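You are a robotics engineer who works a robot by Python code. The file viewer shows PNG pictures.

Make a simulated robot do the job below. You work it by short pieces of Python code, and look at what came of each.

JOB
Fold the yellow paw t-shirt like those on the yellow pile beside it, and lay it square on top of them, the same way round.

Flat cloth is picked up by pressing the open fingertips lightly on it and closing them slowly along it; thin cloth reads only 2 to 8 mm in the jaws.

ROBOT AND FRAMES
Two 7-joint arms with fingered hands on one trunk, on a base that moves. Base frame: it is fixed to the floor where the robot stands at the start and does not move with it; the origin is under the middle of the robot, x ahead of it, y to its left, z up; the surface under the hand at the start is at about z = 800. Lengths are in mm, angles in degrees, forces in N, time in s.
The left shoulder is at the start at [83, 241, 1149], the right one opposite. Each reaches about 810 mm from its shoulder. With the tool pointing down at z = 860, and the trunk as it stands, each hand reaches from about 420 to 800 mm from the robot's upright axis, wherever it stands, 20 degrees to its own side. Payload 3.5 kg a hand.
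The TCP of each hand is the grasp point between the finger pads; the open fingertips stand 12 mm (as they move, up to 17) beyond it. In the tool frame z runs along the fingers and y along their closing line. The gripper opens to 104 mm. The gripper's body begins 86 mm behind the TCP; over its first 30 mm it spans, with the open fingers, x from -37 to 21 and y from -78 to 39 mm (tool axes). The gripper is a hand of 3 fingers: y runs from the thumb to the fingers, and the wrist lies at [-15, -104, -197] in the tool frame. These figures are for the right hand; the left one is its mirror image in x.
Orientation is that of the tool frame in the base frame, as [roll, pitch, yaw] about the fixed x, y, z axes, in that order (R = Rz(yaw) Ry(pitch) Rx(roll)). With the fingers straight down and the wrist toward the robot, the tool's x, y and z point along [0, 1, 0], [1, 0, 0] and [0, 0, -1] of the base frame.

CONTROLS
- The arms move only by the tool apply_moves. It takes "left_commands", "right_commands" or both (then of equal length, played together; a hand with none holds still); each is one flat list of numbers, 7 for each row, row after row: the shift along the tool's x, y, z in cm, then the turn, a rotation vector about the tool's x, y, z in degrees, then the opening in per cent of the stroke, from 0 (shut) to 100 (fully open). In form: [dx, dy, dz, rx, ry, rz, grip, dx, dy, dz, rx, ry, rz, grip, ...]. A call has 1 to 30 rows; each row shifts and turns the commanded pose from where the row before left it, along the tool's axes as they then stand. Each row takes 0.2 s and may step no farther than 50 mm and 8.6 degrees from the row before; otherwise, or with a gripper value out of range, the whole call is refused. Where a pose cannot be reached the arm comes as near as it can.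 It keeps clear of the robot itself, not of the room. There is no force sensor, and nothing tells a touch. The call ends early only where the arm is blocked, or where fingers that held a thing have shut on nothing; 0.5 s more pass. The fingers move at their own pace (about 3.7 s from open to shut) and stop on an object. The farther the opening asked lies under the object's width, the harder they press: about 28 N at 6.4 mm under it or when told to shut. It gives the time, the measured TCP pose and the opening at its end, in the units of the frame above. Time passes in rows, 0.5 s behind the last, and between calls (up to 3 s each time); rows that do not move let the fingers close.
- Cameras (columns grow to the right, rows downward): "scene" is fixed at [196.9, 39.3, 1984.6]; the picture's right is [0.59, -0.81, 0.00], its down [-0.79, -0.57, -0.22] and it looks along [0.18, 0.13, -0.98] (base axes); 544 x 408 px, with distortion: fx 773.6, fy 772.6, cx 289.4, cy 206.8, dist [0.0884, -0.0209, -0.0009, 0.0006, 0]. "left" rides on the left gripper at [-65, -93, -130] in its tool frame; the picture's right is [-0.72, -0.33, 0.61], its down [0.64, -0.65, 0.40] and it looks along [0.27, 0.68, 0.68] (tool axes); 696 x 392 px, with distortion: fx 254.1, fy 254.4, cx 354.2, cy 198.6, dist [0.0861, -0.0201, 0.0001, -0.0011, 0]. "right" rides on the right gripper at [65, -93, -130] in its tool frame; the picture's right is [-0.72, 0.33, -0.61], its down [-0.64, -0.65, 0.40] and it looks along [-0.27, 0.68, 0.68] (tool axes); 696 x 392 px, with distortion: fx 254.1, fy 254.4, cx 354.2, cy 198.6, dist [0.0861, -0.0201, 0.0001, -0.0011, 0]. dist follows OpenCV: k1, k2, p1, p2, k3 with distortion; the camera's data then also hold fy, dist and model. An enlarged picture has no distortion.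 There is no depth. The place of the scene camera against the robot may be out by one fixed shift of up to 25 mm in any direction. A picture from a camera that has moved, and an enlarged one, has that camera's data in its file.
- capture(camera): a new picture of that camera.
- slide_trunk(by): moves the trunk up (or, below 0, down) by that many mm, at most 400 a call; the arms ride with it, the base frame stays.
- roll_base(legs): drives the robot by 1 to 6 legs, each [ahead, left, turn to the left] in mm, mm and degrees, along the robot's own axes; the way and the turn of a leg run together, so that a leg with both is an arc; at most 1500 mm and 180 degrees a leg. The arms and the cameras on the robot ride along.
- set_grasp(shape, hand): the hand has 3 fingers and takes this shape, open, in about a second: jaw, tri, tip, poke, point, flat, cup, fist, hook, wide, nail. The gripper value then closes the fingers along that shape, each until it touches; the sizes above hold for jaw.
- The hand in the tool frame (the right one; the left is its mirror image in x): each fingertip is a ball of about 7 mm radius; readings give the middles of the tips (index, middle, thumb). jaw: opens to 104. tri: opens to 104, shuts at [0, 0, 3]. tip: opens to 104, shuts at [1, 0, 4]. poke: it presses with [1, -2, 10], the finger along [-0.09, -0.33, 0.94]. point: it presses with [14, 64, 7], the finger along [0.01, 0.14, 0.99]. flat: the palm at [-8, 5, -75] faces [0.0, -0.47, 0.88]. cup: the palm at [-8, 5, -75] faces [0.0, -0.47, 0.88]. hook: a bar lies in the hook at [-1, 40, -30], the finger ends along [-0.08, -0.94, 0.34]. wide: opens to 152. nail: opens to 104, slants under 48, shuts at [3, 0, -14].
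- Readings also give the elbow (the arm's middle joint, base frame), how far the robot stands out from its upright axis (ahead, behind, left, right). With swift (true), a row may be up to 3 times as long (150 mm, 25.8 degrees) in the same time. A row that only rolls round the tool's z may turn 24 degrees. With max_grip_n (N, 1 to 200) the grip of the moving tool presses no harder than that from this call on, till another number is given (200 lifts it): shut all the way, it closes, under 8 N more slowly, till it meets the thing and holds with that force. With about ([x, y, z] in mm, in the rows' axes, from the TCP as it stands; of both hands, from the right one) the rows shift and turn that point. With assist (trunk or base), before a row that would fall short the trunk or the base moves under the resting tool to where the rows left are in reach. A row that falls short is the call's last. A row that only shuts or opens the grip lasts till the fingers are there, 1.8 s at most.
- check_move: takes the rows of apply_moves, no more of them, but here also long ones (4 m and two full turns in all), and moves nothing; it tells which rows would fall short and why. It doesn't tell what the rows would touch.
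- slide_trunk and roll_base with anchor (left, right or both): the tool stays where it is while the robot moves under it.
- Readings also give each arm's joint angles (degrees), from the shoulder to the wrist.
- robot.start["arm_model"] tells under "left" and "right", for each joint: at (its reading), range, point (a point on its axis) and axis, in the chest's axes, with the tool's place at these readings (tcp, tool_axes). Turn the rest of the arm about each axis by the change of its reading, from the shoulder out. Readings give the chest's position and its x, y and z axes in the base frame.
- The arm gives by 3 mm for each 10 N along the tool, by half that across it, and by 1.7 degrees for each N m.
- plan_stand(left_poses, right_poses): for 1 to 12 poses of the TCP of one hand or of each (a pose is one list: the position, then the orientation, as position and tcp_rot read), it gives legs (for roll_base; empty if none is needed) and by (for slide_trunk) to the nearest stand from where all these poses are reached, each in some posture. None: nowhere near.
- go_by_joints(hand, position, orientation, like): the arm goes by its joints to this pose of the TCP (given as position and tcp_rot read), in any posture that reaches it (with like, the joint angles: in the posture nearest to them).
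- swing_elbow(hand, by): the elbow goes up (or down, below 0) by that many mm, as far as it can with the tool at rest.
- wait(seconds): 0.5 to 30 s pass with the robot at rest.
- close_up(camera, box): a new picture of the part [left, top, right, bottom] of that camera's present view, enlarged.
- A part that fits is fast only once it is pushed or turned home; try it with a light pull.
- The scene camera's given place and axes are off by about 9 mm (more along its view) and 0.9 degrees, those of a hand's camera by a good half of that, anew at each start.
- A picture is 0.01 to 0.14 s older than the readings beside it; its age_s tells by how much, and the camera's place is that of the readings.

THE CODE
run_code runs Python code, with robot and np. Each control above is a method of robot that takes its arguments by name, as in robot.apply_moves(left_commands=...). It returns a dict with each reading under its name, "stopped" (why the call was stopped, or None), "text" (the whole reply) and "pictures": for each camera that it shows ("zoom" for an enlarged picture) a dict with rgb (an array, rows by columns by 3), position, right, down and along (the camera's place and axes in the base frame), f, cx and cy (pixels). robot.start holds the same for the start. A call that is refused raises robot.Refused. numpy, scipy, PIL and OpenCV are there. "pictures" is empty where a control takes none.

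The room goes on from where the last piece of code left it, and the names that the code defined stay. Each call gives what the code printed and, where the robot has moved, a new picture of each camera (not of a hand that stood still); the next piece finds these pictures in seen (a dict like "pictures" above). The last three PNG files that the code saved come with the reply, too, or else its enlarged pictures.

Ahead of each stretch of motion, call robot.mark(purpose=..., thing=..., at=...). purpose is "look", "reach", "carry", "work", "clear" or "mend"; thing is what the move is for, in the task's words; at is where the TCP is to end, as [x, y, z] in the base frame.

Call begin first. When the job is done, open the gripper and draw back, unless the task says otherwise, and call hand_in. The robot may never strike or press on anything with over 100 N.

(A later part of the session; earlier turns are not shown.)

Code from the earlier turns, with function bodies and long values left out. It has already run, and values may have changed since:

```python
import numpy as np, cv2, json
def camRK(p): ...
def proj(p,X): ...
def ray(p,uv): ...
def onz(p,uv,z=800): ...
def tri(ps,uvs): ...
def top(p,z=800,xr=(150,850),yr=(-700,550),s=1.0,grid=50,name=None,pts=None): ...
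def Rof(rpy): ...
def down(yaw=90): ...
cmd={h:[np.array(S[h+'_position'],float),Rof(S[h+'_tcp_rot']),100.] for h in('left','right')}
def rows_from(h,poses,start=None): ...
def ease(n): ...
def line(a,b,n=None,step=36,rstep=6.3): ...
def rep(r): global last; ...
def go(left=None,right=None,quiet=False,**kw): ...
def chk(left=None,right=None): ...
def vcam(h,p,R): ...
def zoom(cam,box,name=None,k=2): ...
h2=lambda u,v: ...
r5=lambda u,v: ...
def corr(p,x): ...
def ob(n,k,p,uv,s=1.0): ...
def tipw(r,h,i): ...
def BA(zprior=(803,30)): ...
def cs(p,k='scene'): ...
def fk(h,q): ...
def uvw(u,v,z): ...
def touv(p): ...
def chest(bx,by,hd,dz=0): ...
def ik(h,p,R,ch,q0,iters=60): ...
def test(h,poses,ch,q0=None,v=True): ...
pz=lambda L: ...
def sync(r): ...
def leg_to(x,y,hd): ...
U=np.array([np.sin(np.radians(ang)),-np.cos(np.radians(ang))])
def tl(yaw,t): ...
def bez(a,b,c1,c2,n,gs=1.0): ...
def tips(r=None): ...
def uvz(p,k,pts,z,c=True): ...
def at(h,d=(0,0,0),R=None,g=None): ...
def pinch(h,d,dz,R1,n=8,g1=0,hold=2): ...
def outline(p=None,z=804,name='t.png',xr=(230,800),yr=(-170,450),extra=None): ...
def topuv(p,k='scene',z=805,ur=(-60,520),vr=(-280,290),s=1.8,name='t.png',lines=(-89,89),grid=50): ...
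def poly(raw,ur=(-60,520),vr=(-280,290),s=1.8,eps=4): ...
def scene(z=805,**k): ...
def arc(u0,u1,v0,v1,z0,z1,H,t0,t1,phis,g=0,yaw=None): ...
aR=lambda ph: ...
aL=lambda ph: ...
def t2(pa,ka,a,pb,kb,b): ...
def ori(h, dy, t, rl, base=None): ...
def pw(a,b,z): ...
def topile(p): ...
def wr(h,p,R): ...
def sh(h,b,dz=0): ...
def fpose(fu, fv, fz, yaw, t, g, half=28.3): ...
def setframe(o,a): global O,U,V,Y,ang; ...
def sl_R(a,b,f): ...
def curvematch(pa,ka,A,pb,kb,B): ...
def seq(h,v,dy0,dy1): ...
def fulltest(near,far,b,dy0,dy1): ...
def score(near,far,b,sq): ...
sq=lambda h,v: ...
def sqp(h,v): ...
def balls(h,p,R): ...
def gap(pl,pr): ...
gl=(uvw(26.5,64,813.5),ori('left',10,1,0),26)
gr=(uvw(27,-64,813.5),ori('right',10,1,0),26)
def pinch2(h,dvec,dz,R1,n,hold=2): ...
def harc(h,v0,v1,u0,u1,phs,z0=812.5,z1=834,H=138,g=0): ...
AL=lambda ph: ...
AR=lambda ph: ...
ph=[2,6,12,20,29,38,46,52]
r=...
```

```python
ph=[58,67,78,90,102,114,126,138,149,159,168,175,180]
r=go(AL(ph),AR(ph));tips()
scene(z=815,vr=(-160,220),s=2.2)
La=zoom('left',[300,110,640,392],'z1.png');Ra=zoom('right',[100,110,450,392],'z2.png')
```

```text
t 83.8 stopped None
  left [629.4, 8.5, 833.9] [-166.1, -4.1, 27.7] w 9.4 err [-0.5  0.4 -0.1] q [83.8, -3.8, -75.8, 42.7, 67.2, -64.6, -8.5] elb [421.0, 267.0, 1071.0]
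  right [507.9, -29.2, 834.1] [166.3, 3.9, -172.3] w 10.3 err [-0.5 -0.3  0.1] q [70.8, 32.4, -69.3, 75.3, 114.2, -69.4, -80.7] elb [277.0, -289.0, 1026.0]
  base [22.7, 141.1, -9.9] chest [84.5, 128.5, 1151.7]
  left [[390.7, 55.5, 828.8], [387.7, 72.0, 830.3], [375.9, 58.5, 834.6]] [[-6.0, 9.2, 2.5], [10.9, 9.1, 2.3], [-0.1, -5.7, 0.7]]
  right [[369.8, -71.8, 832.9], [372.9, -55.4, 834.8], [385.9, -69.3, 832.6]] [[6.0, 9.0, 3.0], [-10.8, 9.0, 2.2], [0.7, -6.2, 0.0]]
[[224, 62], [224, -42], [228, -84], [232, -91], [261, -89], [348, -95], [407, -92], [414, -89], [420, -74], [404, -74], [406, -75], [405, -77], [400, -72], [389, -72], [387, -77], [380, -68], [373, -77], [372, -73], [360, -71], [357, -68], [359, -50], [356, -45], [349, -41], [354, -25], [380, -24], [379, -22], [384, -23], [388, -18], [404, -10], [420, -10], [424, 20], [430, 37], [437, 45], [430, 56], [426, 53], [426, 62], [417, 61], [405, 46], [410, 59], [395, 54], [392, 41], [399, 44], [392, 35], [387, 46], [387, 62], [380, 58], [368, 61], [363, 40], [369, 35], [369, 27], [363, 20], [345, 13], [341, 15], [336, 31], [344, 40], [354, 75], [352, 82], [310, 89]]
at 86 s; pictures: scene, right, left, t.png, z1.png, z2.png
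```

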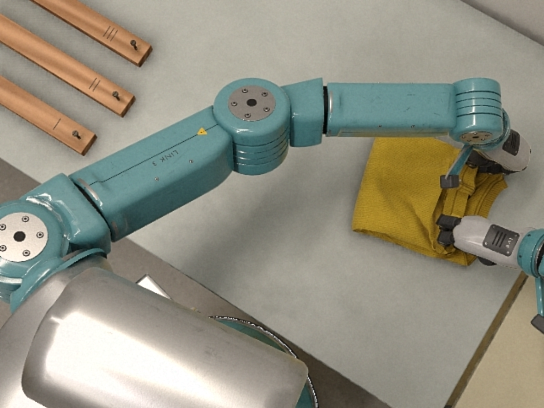

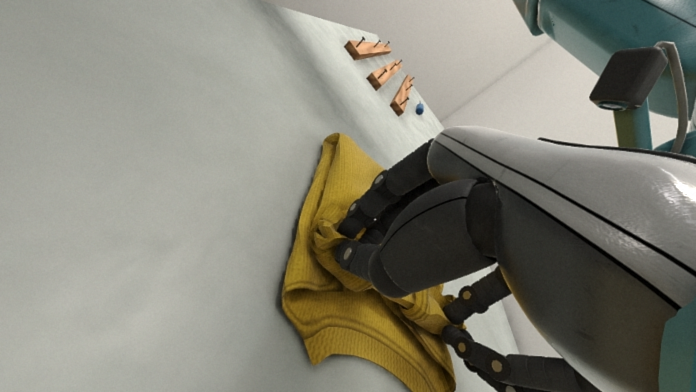

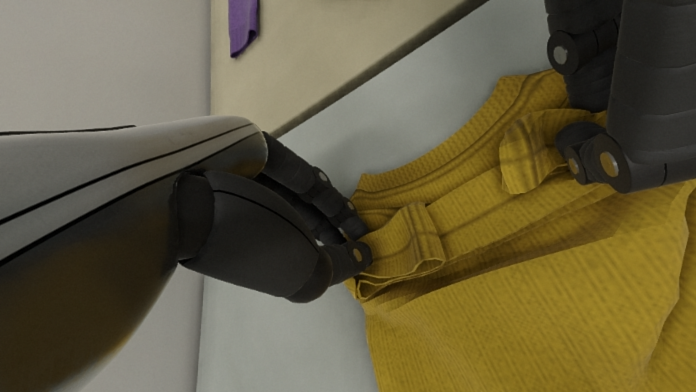

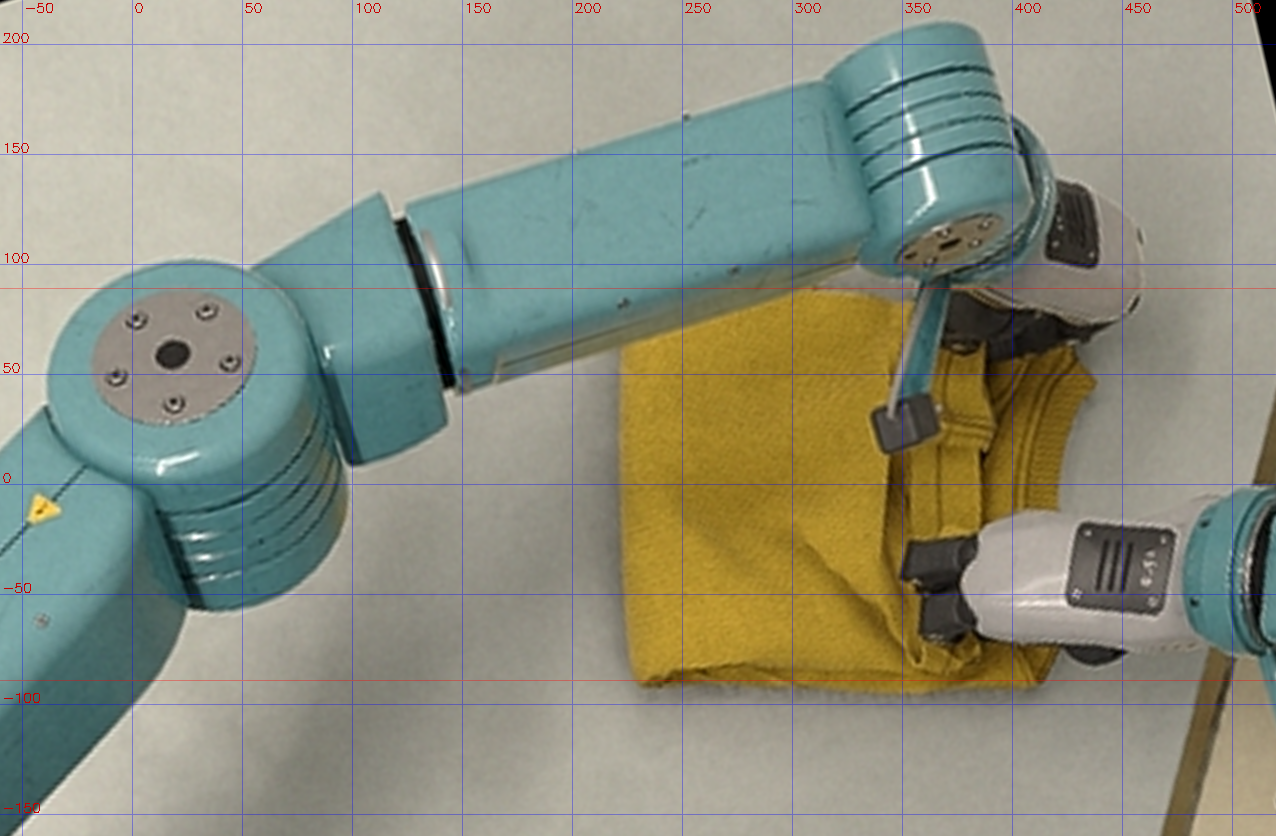

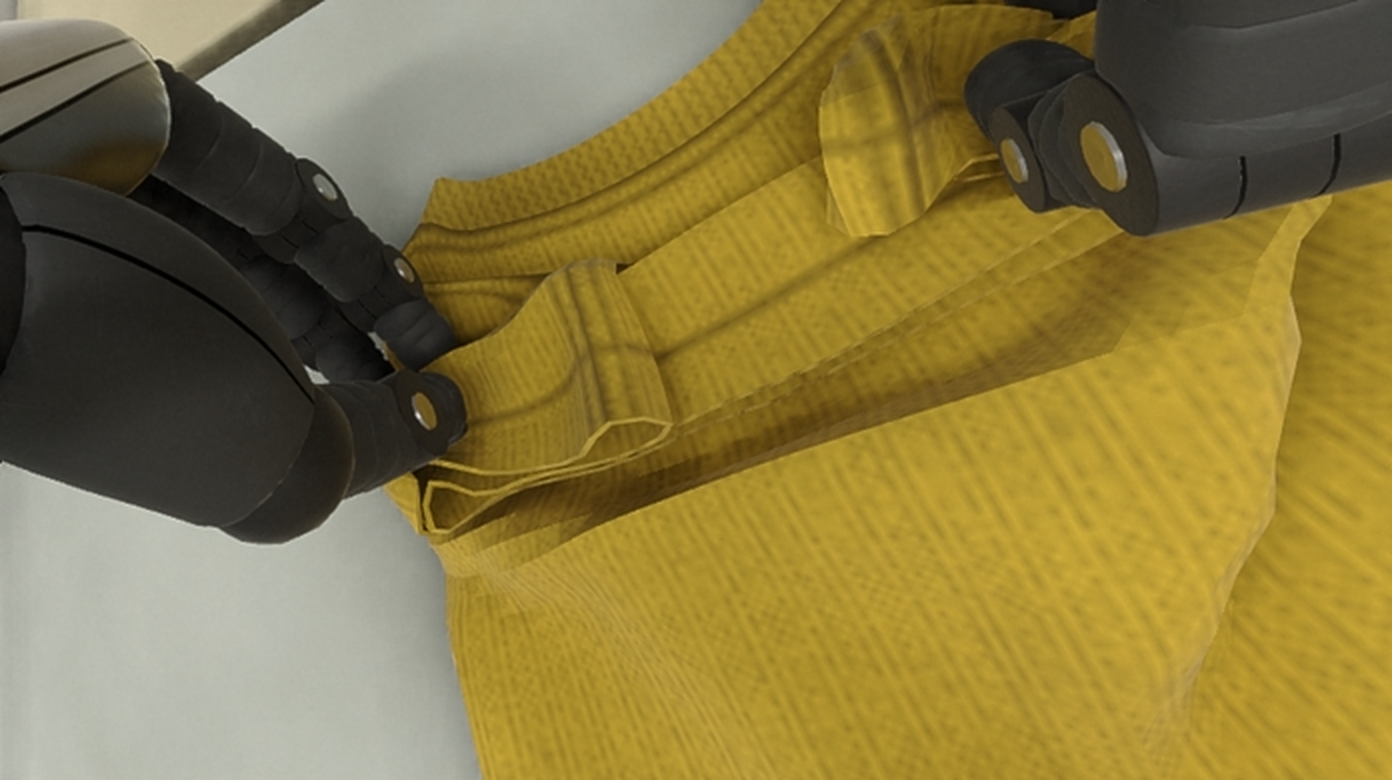

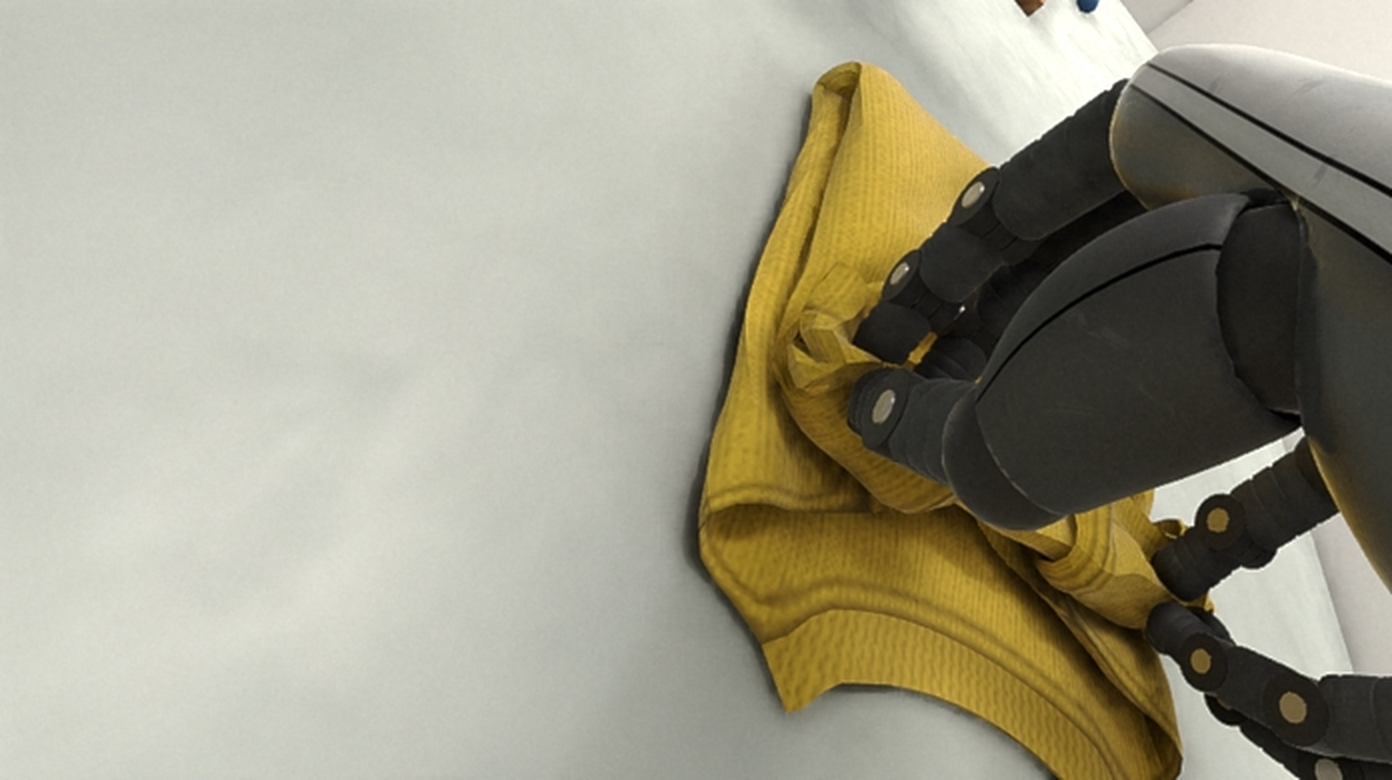

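```python
def dpose(h,dig,u,v,z,R,g,w=None):
    half=(g*1.04 if w is None else w)/2+7
    o=[0,-half,3.2] if dig=='thumb' else [2.5 if h=='left' else -2.5,half,4.1]
    return (uvw(u,v,z)-R.apply(o),R,g)
# u, z, tilt toward the trailing digit, opening
st=[(0,0,-8,14),(0,-1.5,-2,20),(1,-3,4,24),(6,-4.5,8,24),(15,-5.5,9,24),(26,-6.5,9,24),(37,-8,9,24),(47,-9.5,9,24),(56,-9,9,24),(62,-3,7,28),(64,8,4,33),(62,18,2,38)]
pl=[dpose('left','thumb',375+du,58,834+dz,ori('left',10,t,3),g) for du,dz,t,g in st]
pr=[dpose('right','fingers',371+du,-64,833.5+dz,ori('right',10,-t,2),g) for du,dz,t,g in st]
r=chk(pl,pr);print(gap(pl,pr))
if 'every row' in r['text']:
    robot.mark(purpose='work',thing='smooth the hem of the yellow paw t-shirt onto its shoulders',at=list(pr[-1][0]))
    r=go(pl,pr);tips()
    scene(z=815,vr=(-140,140),ur=(180,500),s=3.5,grid=20)
    La=zoom('left',[300,130,640,392],'z1.png');Ra=zoom('right',[150,110,500,392],'z2.png')
```

```text
every row is in reach
left fingertips at the last pose, as now bent (base frame): [[656.0, -79.0, 853.0], [671.0, -71.0, 855.0], [653.0, -64.0, 855.0]]
right fingertips at the last pose, as now bent (base frame): [[522.0, -97.0, 853.0], [538.0, -95.0, 855.0], [528.0, -110.0, 857.0]]
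[41, 39, 37, 35, 35, 35, 35, 35, 35, 36, 37, 39]
t 93.1 stopped None
  left [656.9, -68.4, 855.2] [178.1, -3.1, 27.7] w 38.9 err [-0.2  0.1 -0.9] q [86.1, -14.0, -76.1, 24.3, 78.4, -46.5, -20.3] elb [402.0, 217.0, 1086.0]
  right [528.5, -106.0, 857.1] [-177.8, 1.9, -172.1] w 36.5 err [-0.  -0.9  0.7] q [81.3, 34.4, -75.0, 72.4, 107.2, -77.3, -76.1] elb [288.0, -300.0, 1070.0]
  base [22.7, 141.0, -9.9] chest [84.6, 128.3, 1152.0]
  left [[490.9, 61.5, 851.8], [488.1, 77.9, 852.9], [435.9, 58.4, 851.1]] [[-5.6, 27.1, 4.0], [11.0, 27.2, 3.8], [0.7, -27.6, 3.2]]
  right [[431.9, -72.8, 852.0], [434.5, -55.6, 853.1], [486.5, -77.2, 855.1]] [[6.2, 27.2, 3.9], [-11.2, 27.6, 3.3], [1.0, -27.4, 3.0]]
[[423, 73], [421, 74], [419, 71], [410, 38], [415, 34], [413, 31], [415, 27], [413, 27], [414, 24], [411, 21], [411, 19], [402, 16], [399, 13], [395, 15], [386, 11], [379, 25], [388, 55], [395, 72], [394, 71], [393, 75], [396, 74], [395, 77], [399, 83], [398, 85], [393, 82], [385, 84], [353, 83], [324, 67], [226, 25], [224, 22], [225, -42], [228, -78], [231, -89], [237, -91], [239, -90], [239, -91], [265, -89], [347, -93], [385, -92], [402, -93], [413, -91], [411, -90], [412, -84], [426, -69], [425, -64], [423, -62], [424, -53], [423, -55], [422, -54], [424, -51], [423, -48], [424, -47], [421, -41], [414, -39], [417, -22], [420, -21], [421, 0], [426, 22], [424, 21], [423, 23], [428, 25], [430, 34], [439, 45], [428, 60]]
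at 93 s; pictures: scene, right, left, t.png, z1.png, z2.png
```

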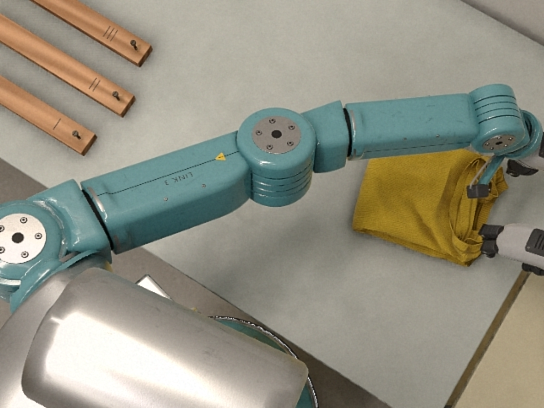

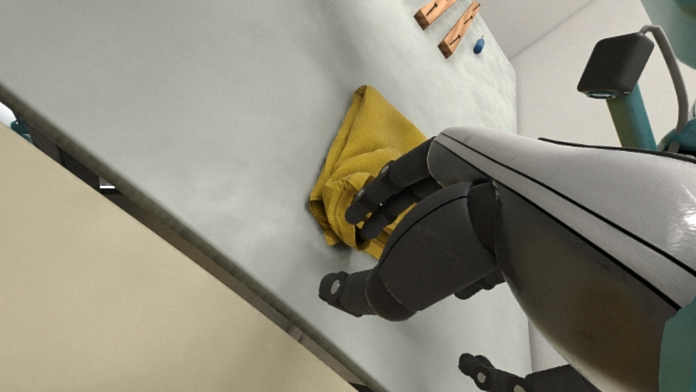

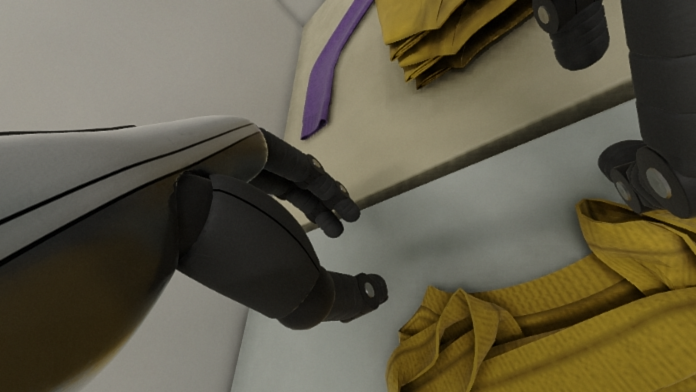

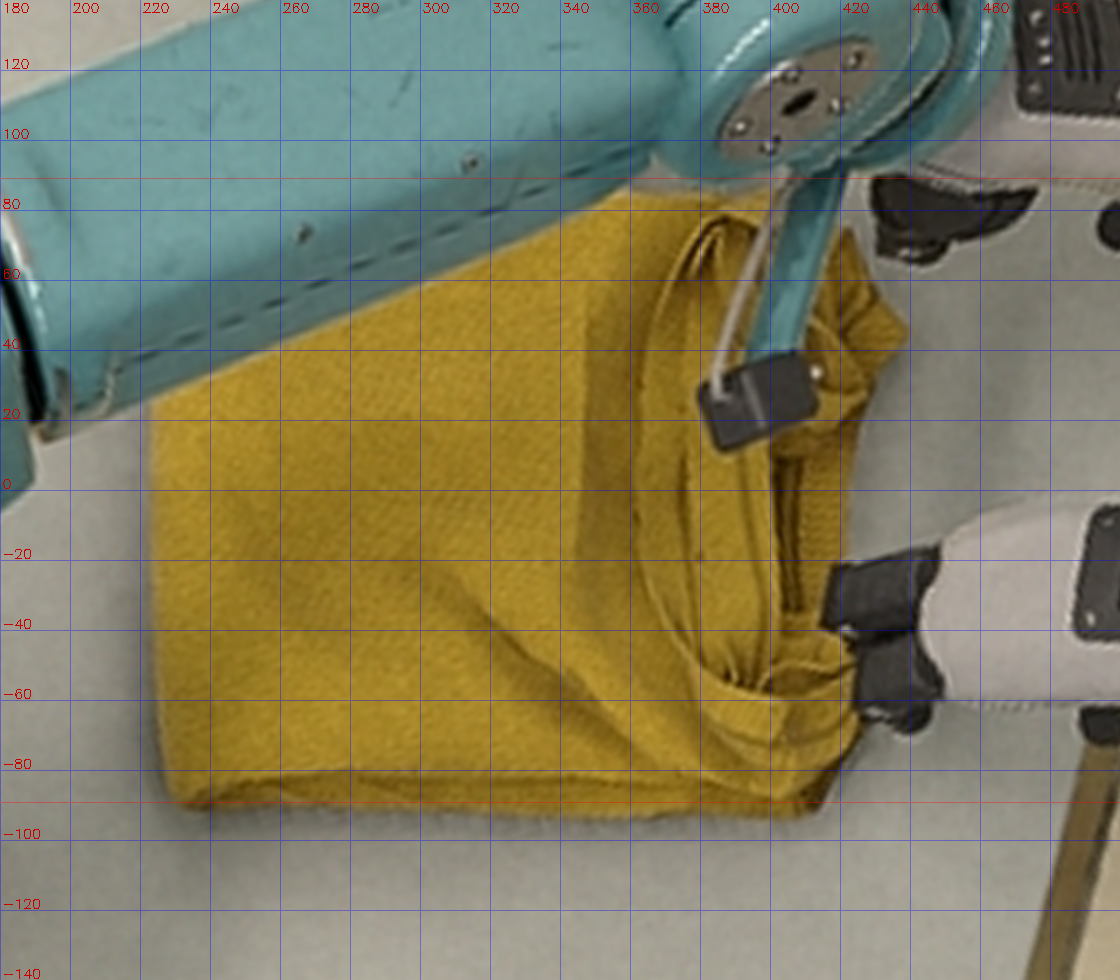

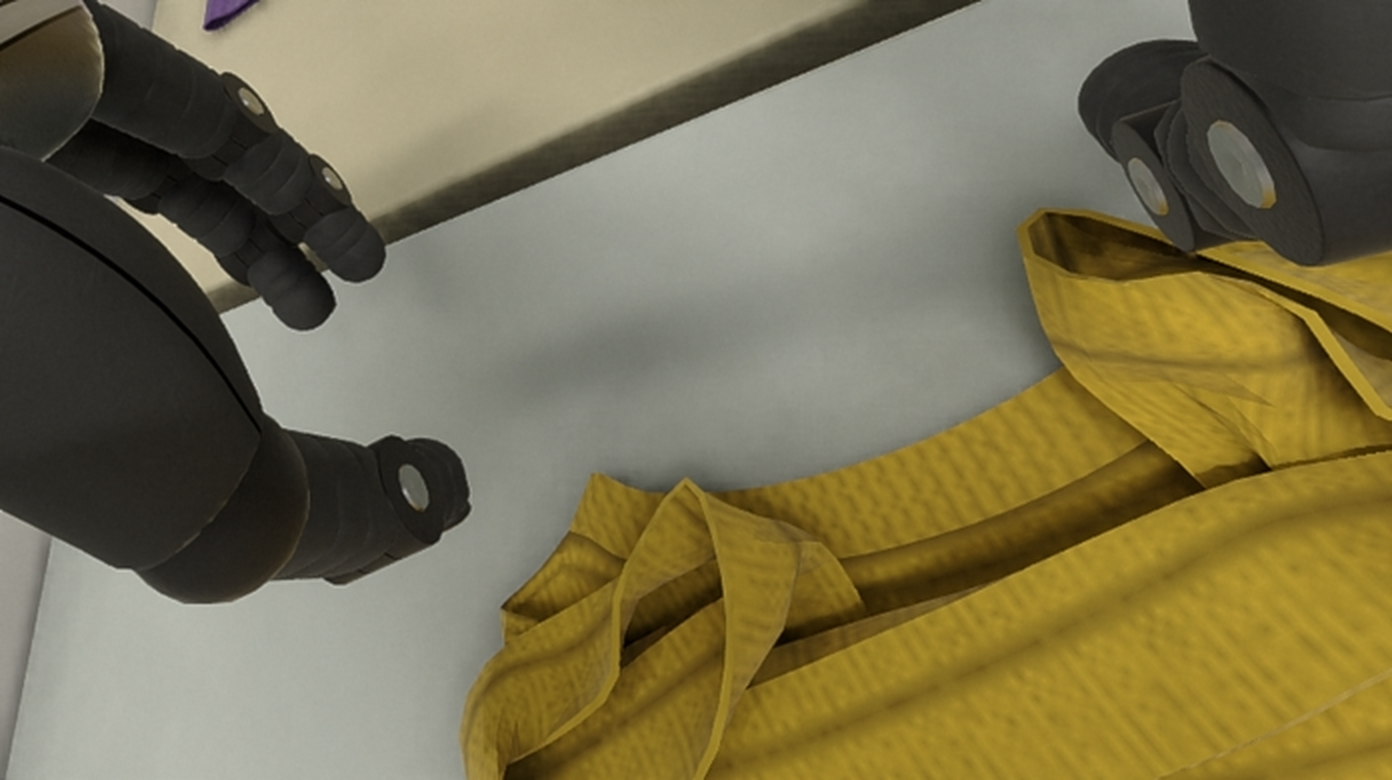

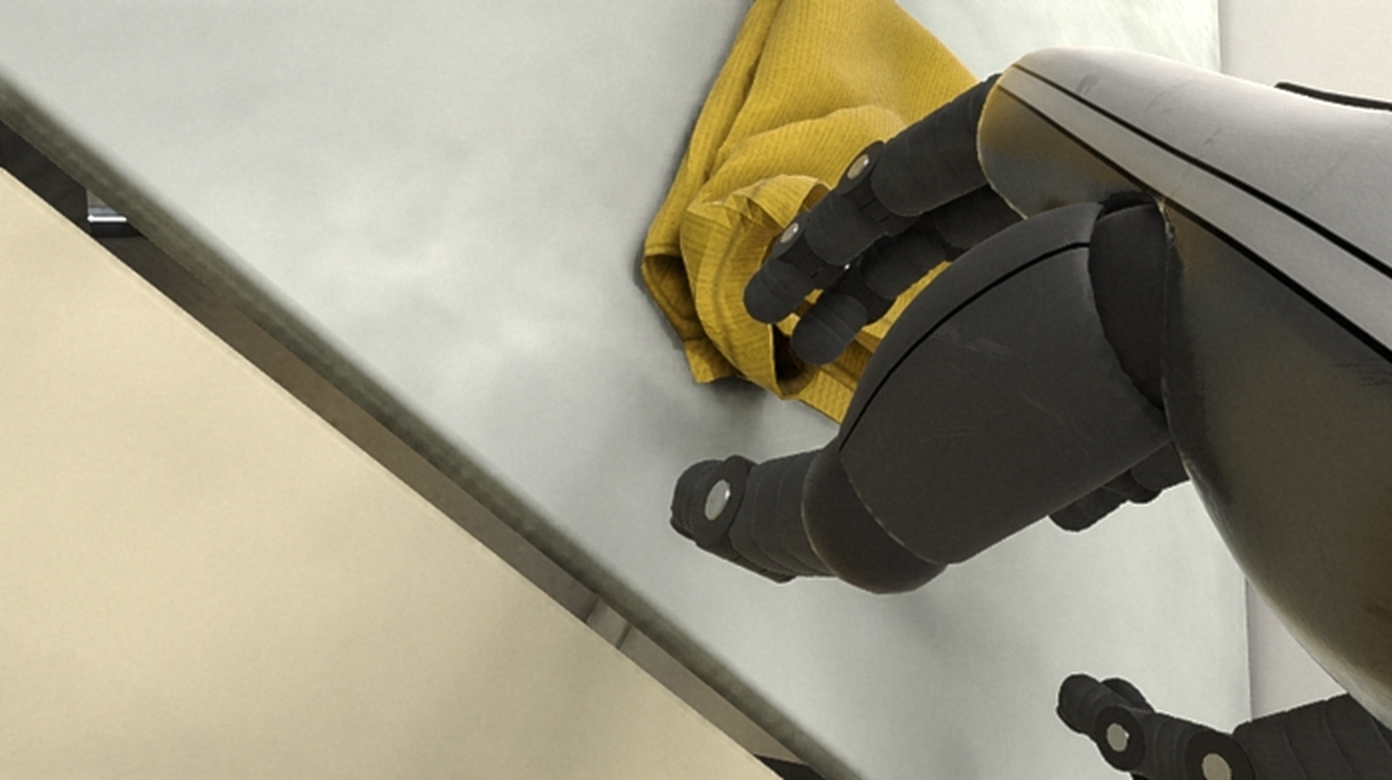

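```python
Ca=zoom('scene',[410,160,520,275],'z1.png');Lb=zoom('left',[430,230,696,392],'z2.png');Rb=zoom('right',[290,130,420,270],'z3.png')
```

```text
at 93 s; pictures: z1.png, z2.png, z3.png
```

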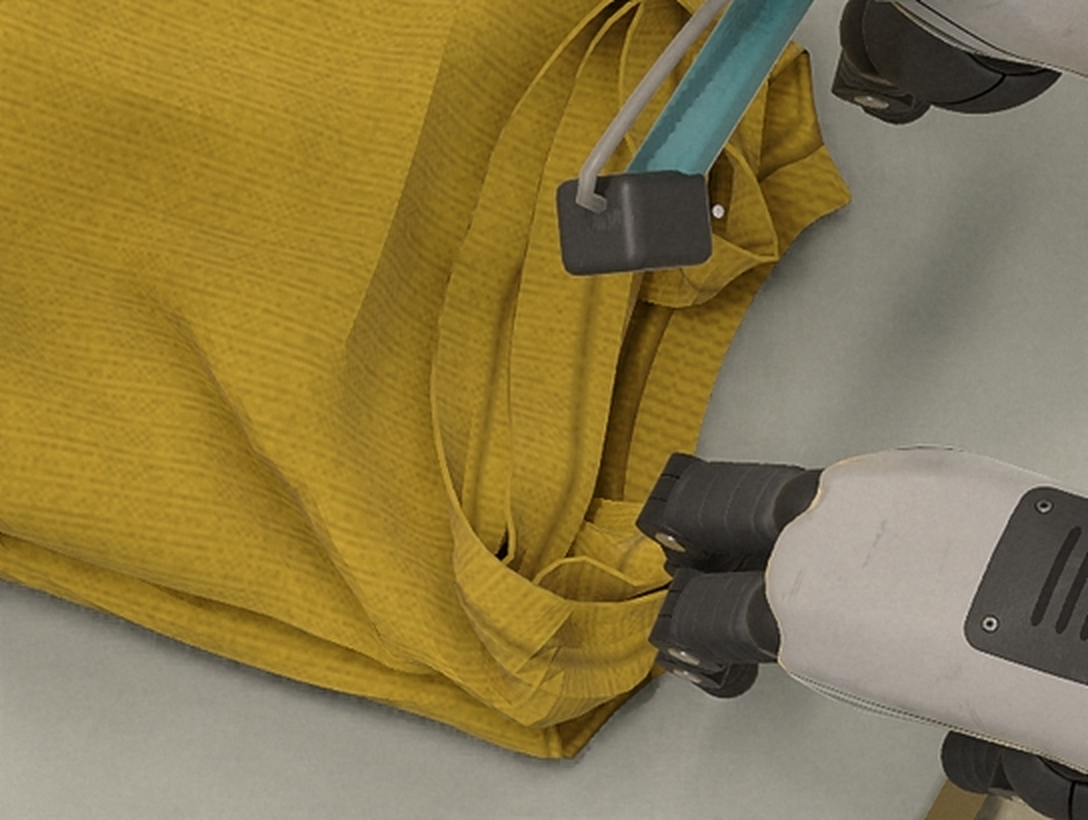

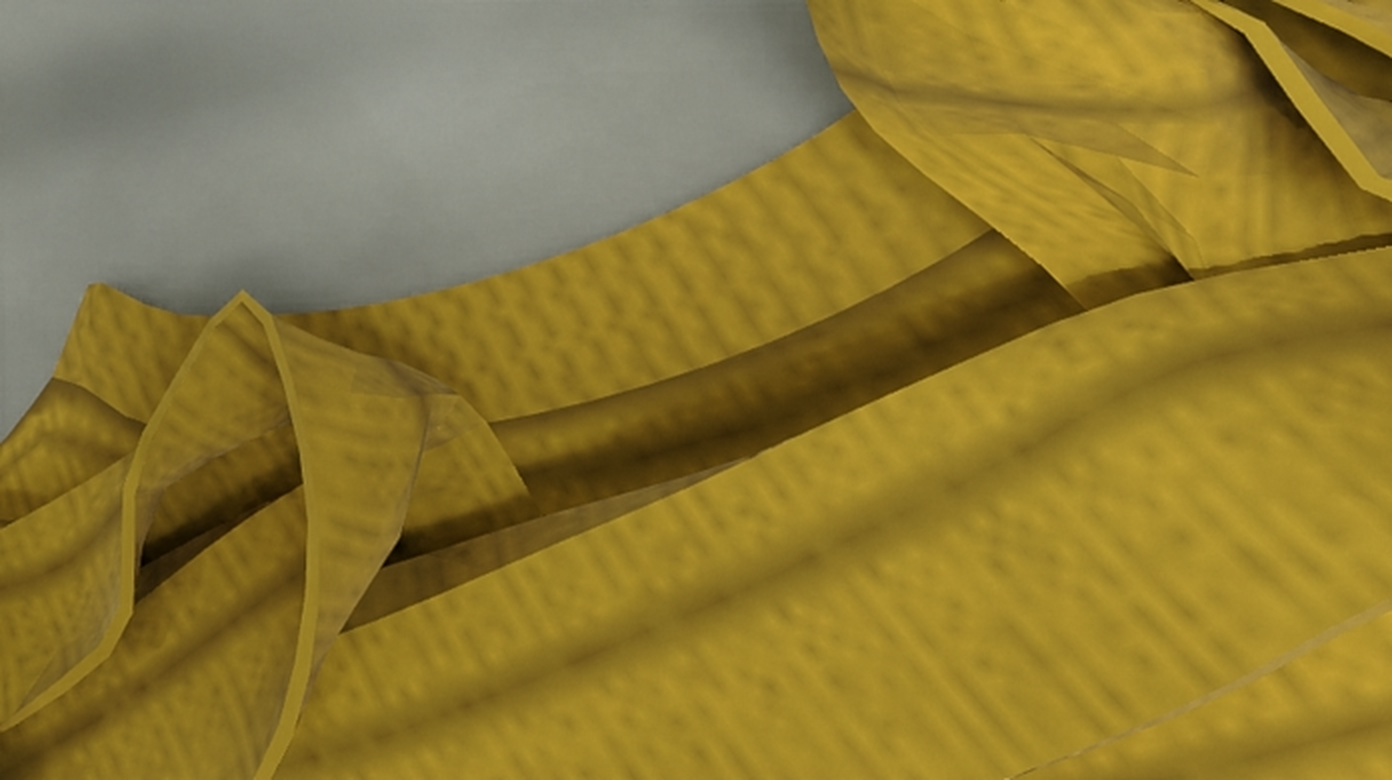

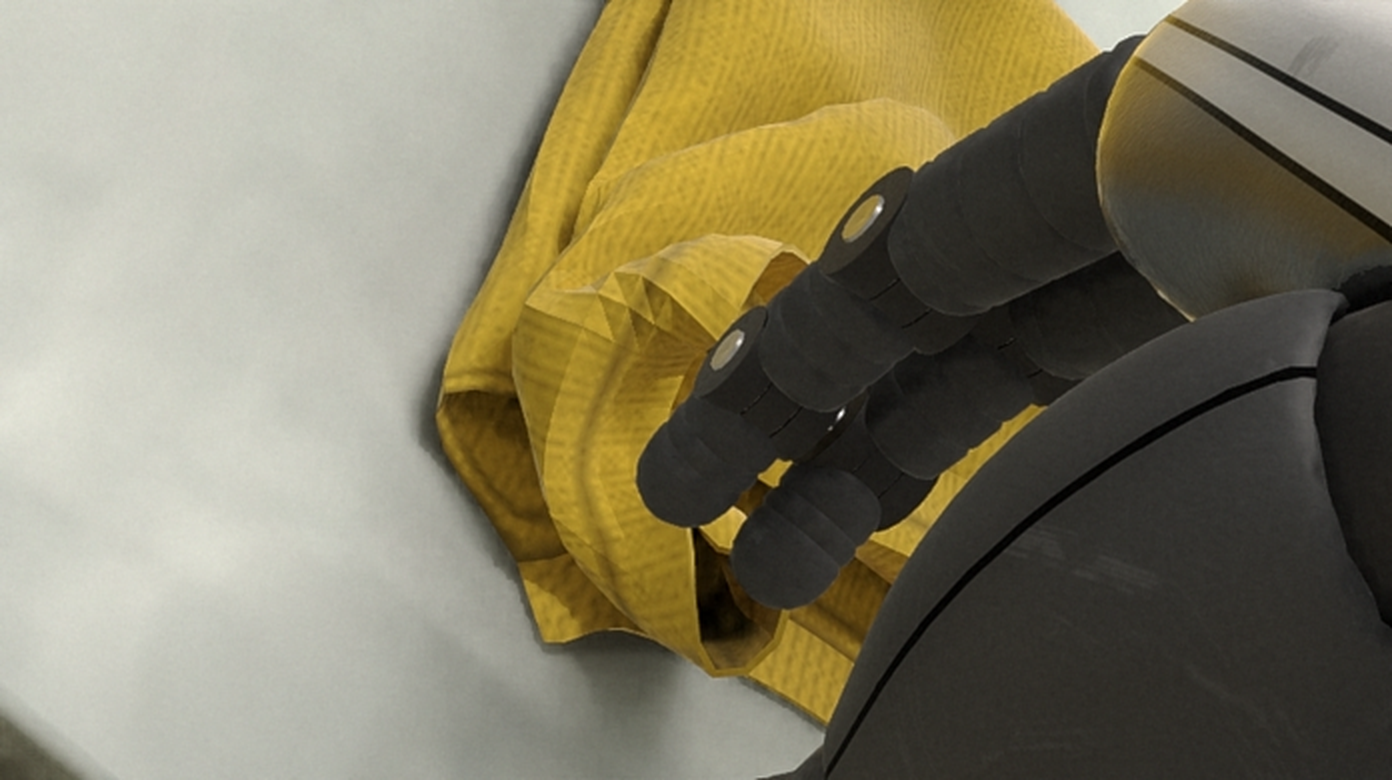

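```python
print('colF tip',t2(Lb,'left',(95,284),Ca,'scene',(851,201)),'flap tip',t2(Lb,'left',(243,291),Ca,'scene',(777,259)))
print('colN tip',uvz(Rb,'right',[(545,643),(438,415)],804),'colF',uvz(Lb,'left',[(95,284)],804))
print('stitch');curvematch(Lb,'left',[(500,690),(800,560),(1100,400)],Ca,'scene',[(598,270),(585,350),(578,430),(565,490),(535,560)])
print('apex');curvematch(Lb,'left',[(600,510),(850,412),(1080,312)],Ca,'scene',[(642,275),(617,370),(603,450),(590,510)])
print('edge');curvematch(Lb,'left',[(1030,770),(1200,695),(1380,610)],Ca,'scene',[(530,220),(517,310),(510,400),(508,480),(515,550)])
print('near ridge');curvematch(Rb,'right',[(650,160),(760,125),(880,98)],Ca,'scene',[(170,305),(215,380),(270,465),(330,555),(385,645)])
print('near curl');curvematch(Rb,'right',[(620,270),(690,238),(770,238)],Ca,'scene',[(435,400),(450,480),(470,530),(520,575),(570,602)])
```

```text
colF tip ([443.6, 49.1, 800.1], np.float64(0.3)) flap tip ([424.5, 20.1, 835.8], np.float64(0.5))
colN tip [[437.6, -59.6], [412.1, -89.7]] colF [[442.4, 47.2]]
stitch
([390.5, 14.9, 820.0], np.float64(3.4))
([392.3, -9.0, 826.5], np.float64(0.0))
([397.4, -33.0, 815.7], np.float64(0.0))
apex
([398.5, 0.9, 834.0], np.float64(0.1))
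([400.7, -18.2, 824.8], np.float64(0.0))
([402.6, -35.4, 821.5], np.float64(0.0))
edge
([377.7, -14.1, 826.9], np.float64(0.0))
([379.6, -25.1, 828.6], np.float64(0.1))
([381.8, -36.0, 830.0], np.float64(0.0))
near ridge
([364.7, -81.6, 830.8], np.float64(0.1))
([346.3, -66.4, 836.4], np.float64(0.0))
([319.3, -43.3, 838.2], np.float64(0.0))
near curl
([388.5, -70.3, 830.6], np.float64(9.4))
([386.5, -70.0, 843.3], np.float64(6.4))
([386.2, -67.3, 853.0], np.float64(1.5))
at 93 s; pictures: none, as the robot has not moved
```

```python
Rr=ori('right',10,-10,0)
a=dpose('right','fingers',353,-8,848,Rr,26)
pr=bez(cmd['right'],a,uvw(445,-62,872),uvw(375,-15,878),7)
pr+=[dpose('right','fingers',u,-8,z_,Rr,26) for u,z_ in[(353,836),(355,828),(361,825),(372,824.5),(385,823.5),(398,822),(411,820.5),(423,819.5),(433,821),(440,829),(442,842),(441,852)]]
gl=(uvw(418,140,868),ori('left',10,2,2),38)
pl=line(cmd['left'],gl,4)
pl+= [pl[-1]]*(len(pr)-len(pl))
print(gap(pl,pr));r=chk(pl,pr)
```

```text
[43, 51, 59, 58, 39, 26, 23, 29, 34, 39, 44, 52, 61, 70, 79, 86, 89, 86, 81]
left hand would fall short: row 2, 3, 4 (row 2: the arm is stretched; short by 7.0 mm and 0.0 degrees; the last pose is in reach with the trunk moved by -150.0 mm; with assist the robot looks for a place from which the rows are in reach)
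left fingertips at the last pose, as now bent (base frame): [[724.0, -28.0, 864.0], [739.0, -20.0, 865.0], [704.0, 23.0, 864.0]]
right fingertips at the last pose, as now bent (base frame): [[574.0, -64.0, 851.0], [591.0, -62.0, 851.0], [587.0, -116.0, 861.0]]
at 93 s; pictures: scene
```

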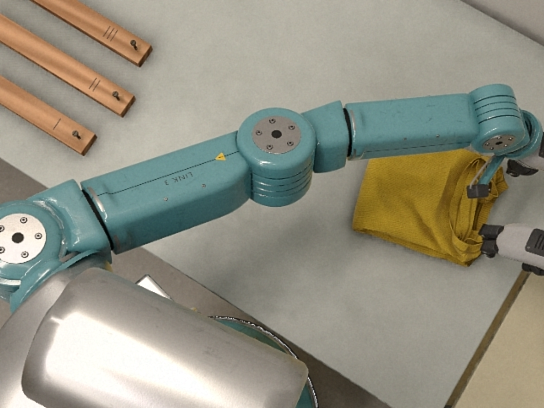

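```python
for tgt in[(385,105,875),(365,100,880),(375,115,875)]:
    gl=(uvw(*tgt),ori('left',10,4,2),38)
    pl=line(cmd['left'],gl,4);pl+= [pl[-1]]*(len(pr)-len(pl))
    print(tgt,gap(pl,pr));r=chk(pl,pr)
```

```text
(385, 105, 875) [44, 54, 62, 61, 46, 31, 28, 34, 40, 47, 55, 59, 61, 61, 63, 65, 68, 71, 73]
every row is in reach
left fingertips at the last pose, as now bent (base frame): [[681.0, -8.0, 873.0], [696.0, 0.0, 873.0], [661.0, 44.0, 870.0]]
right fingertips at the last pose, as now bent (base frame): [[574.0, -64.0, 851.0], [591.0, -62.0, 851.0], [587.0, -116.0, 861.0]]
(365, 100, 880) [47, 61, 74, 77, 62, 49, 46, 49, 52, 55, 56, 55, 57, 59, 63, 68, 71, 74, 75]
every row is in reach
left fingertips at the last pose, as now bent (base frame): [[670.0, 10.0, 877.0], [685.0, 18.0, 878.0], [650.0, 61.0, 875.0]]
right fingertips at the last pose, as now bent (base frame): [[574.0, -64.0, 851.0], [591.0, -62.0, 851.0], [587.0, -116.0, 861.0]]
(375, 115, 875) [46, 60, 71, 73, 57, 44, 39, 45, 51, 57, 66, 70, 71, 72, 75, 78, 81, 84, 85]
every row is in reach
left fingertips at the last pose, as now bent (base frame): [[688.0, 5.0, 872.0], [703.0, 13.0, 873.0], [667.0, 56.0, 870.0]]
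right fingertips at the last pose, as now bent (base frame): [[574.0, -64.0, 851.0], [591.0, -62.0, 851.0], [587.0, -116.0, 861.0]]
at 93 s; pictures: scene
```

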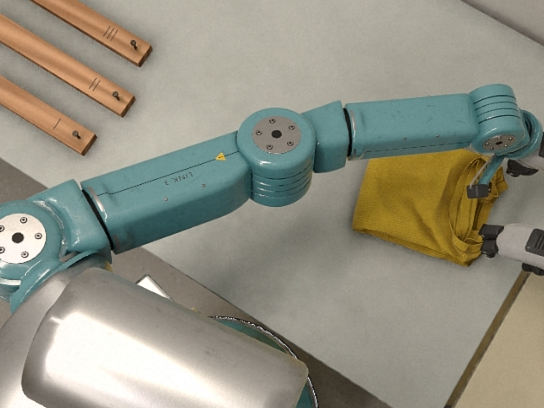

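```python
gl=(uvw(383,102,872),ori('left',10,4,2),38)
pl=line(cmd['left'],gl,4);pl+= [pl[-1]]*(len(pr)-len(pl))
print(min(gap(pl,pr)))
robot.mark(purpose='mend',thing='turned-back hem of the yellow paw t-shirt',at=list(pr[-1][0]))
r=go(pl,pr);tips()
scene(z=815,vr=(-140,140),ur=(180,500),s=3.5,grid=20)
La=zoom('left',[340,120,696,392],'z1.png');Ra=zoom('right',[200,90,450,330],'z2.png')
```

```text
27
t 97.3 stopped None
  left [670.0, 20.0, 871.5] [176.0, -2.2, 28.0] w 39.5 err [-0.2 -0.  -0.5] q [85.8, 10.1, -80.4, 55.9, 79.0, -47.1, -10.2] elb [438.0, 338.0, 1079.0]
  right [583.2, -89.1, 860.7] [-169.9, 0.1, -172.0] w 26.5 err [-0.3 -0.6  1.1] q [86.7, 18.1, -76.5, 49.7, 100.7, -83.1, -79.3] elb [337.0, -227.0, 1087.0]
  base [22.7, 141.1, -9.9] chest [84.3, 128.5, 1152.3]
  left [[410.8, 101.2, 869.2], [408.0, 117.5, 870.0], [355.9, 97.8, 866.4]] [[-5.6, 27.1, 4.0], [11.0, 27.2, 3.8], [0.7, -27.6, 3.2]]
  right [[440.2, -16.7, 852.3], [443.2, 0.2, 854.2], [481.9, -18.1, 861.5]] [[5.8, 20.5, 4.9], [-11.4, 20.1, 3.0], [0.0, -21.8, 3.1]]
[[228, 88], [226, 83], [225, -29], [229, -81], [233, -91], [267, -89], [337, -93], [385, -92], [402, -93], [412, -91], [410, -88], [417, -83], [422, -75], [421, -74], [427, -72], [426, -70], [431, -67], [432, -64], [431, -65], [430, -58], [439, -48], [431, -55], [429, -54], [438, -46], [441, -40], [438, -31], [428, -31], [428, -29], [425, -30], [431, -3], [423, 0], [424, 19], [419, 21], [418, 20], [414, 22], [417, 39], [420, 39], [421, 41], [422, 40], [428, 47], [435, 51], [439, 56], [438, 57], [441, 71], [438, 84], [425, 86], [397, 83], [387, 85], [371, 84], [320, 88], [316, 87], [314, 83], [312, 85], [315, 79], [313, 76], [301, 71], [297, 67], [295, 68], [287, 65], [281, 74], [279, 82], [279, 88], [277, 90], [248, 91]]
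at 97 s; pictures: scene, right, left, t.png, z1.png, z2.png
```

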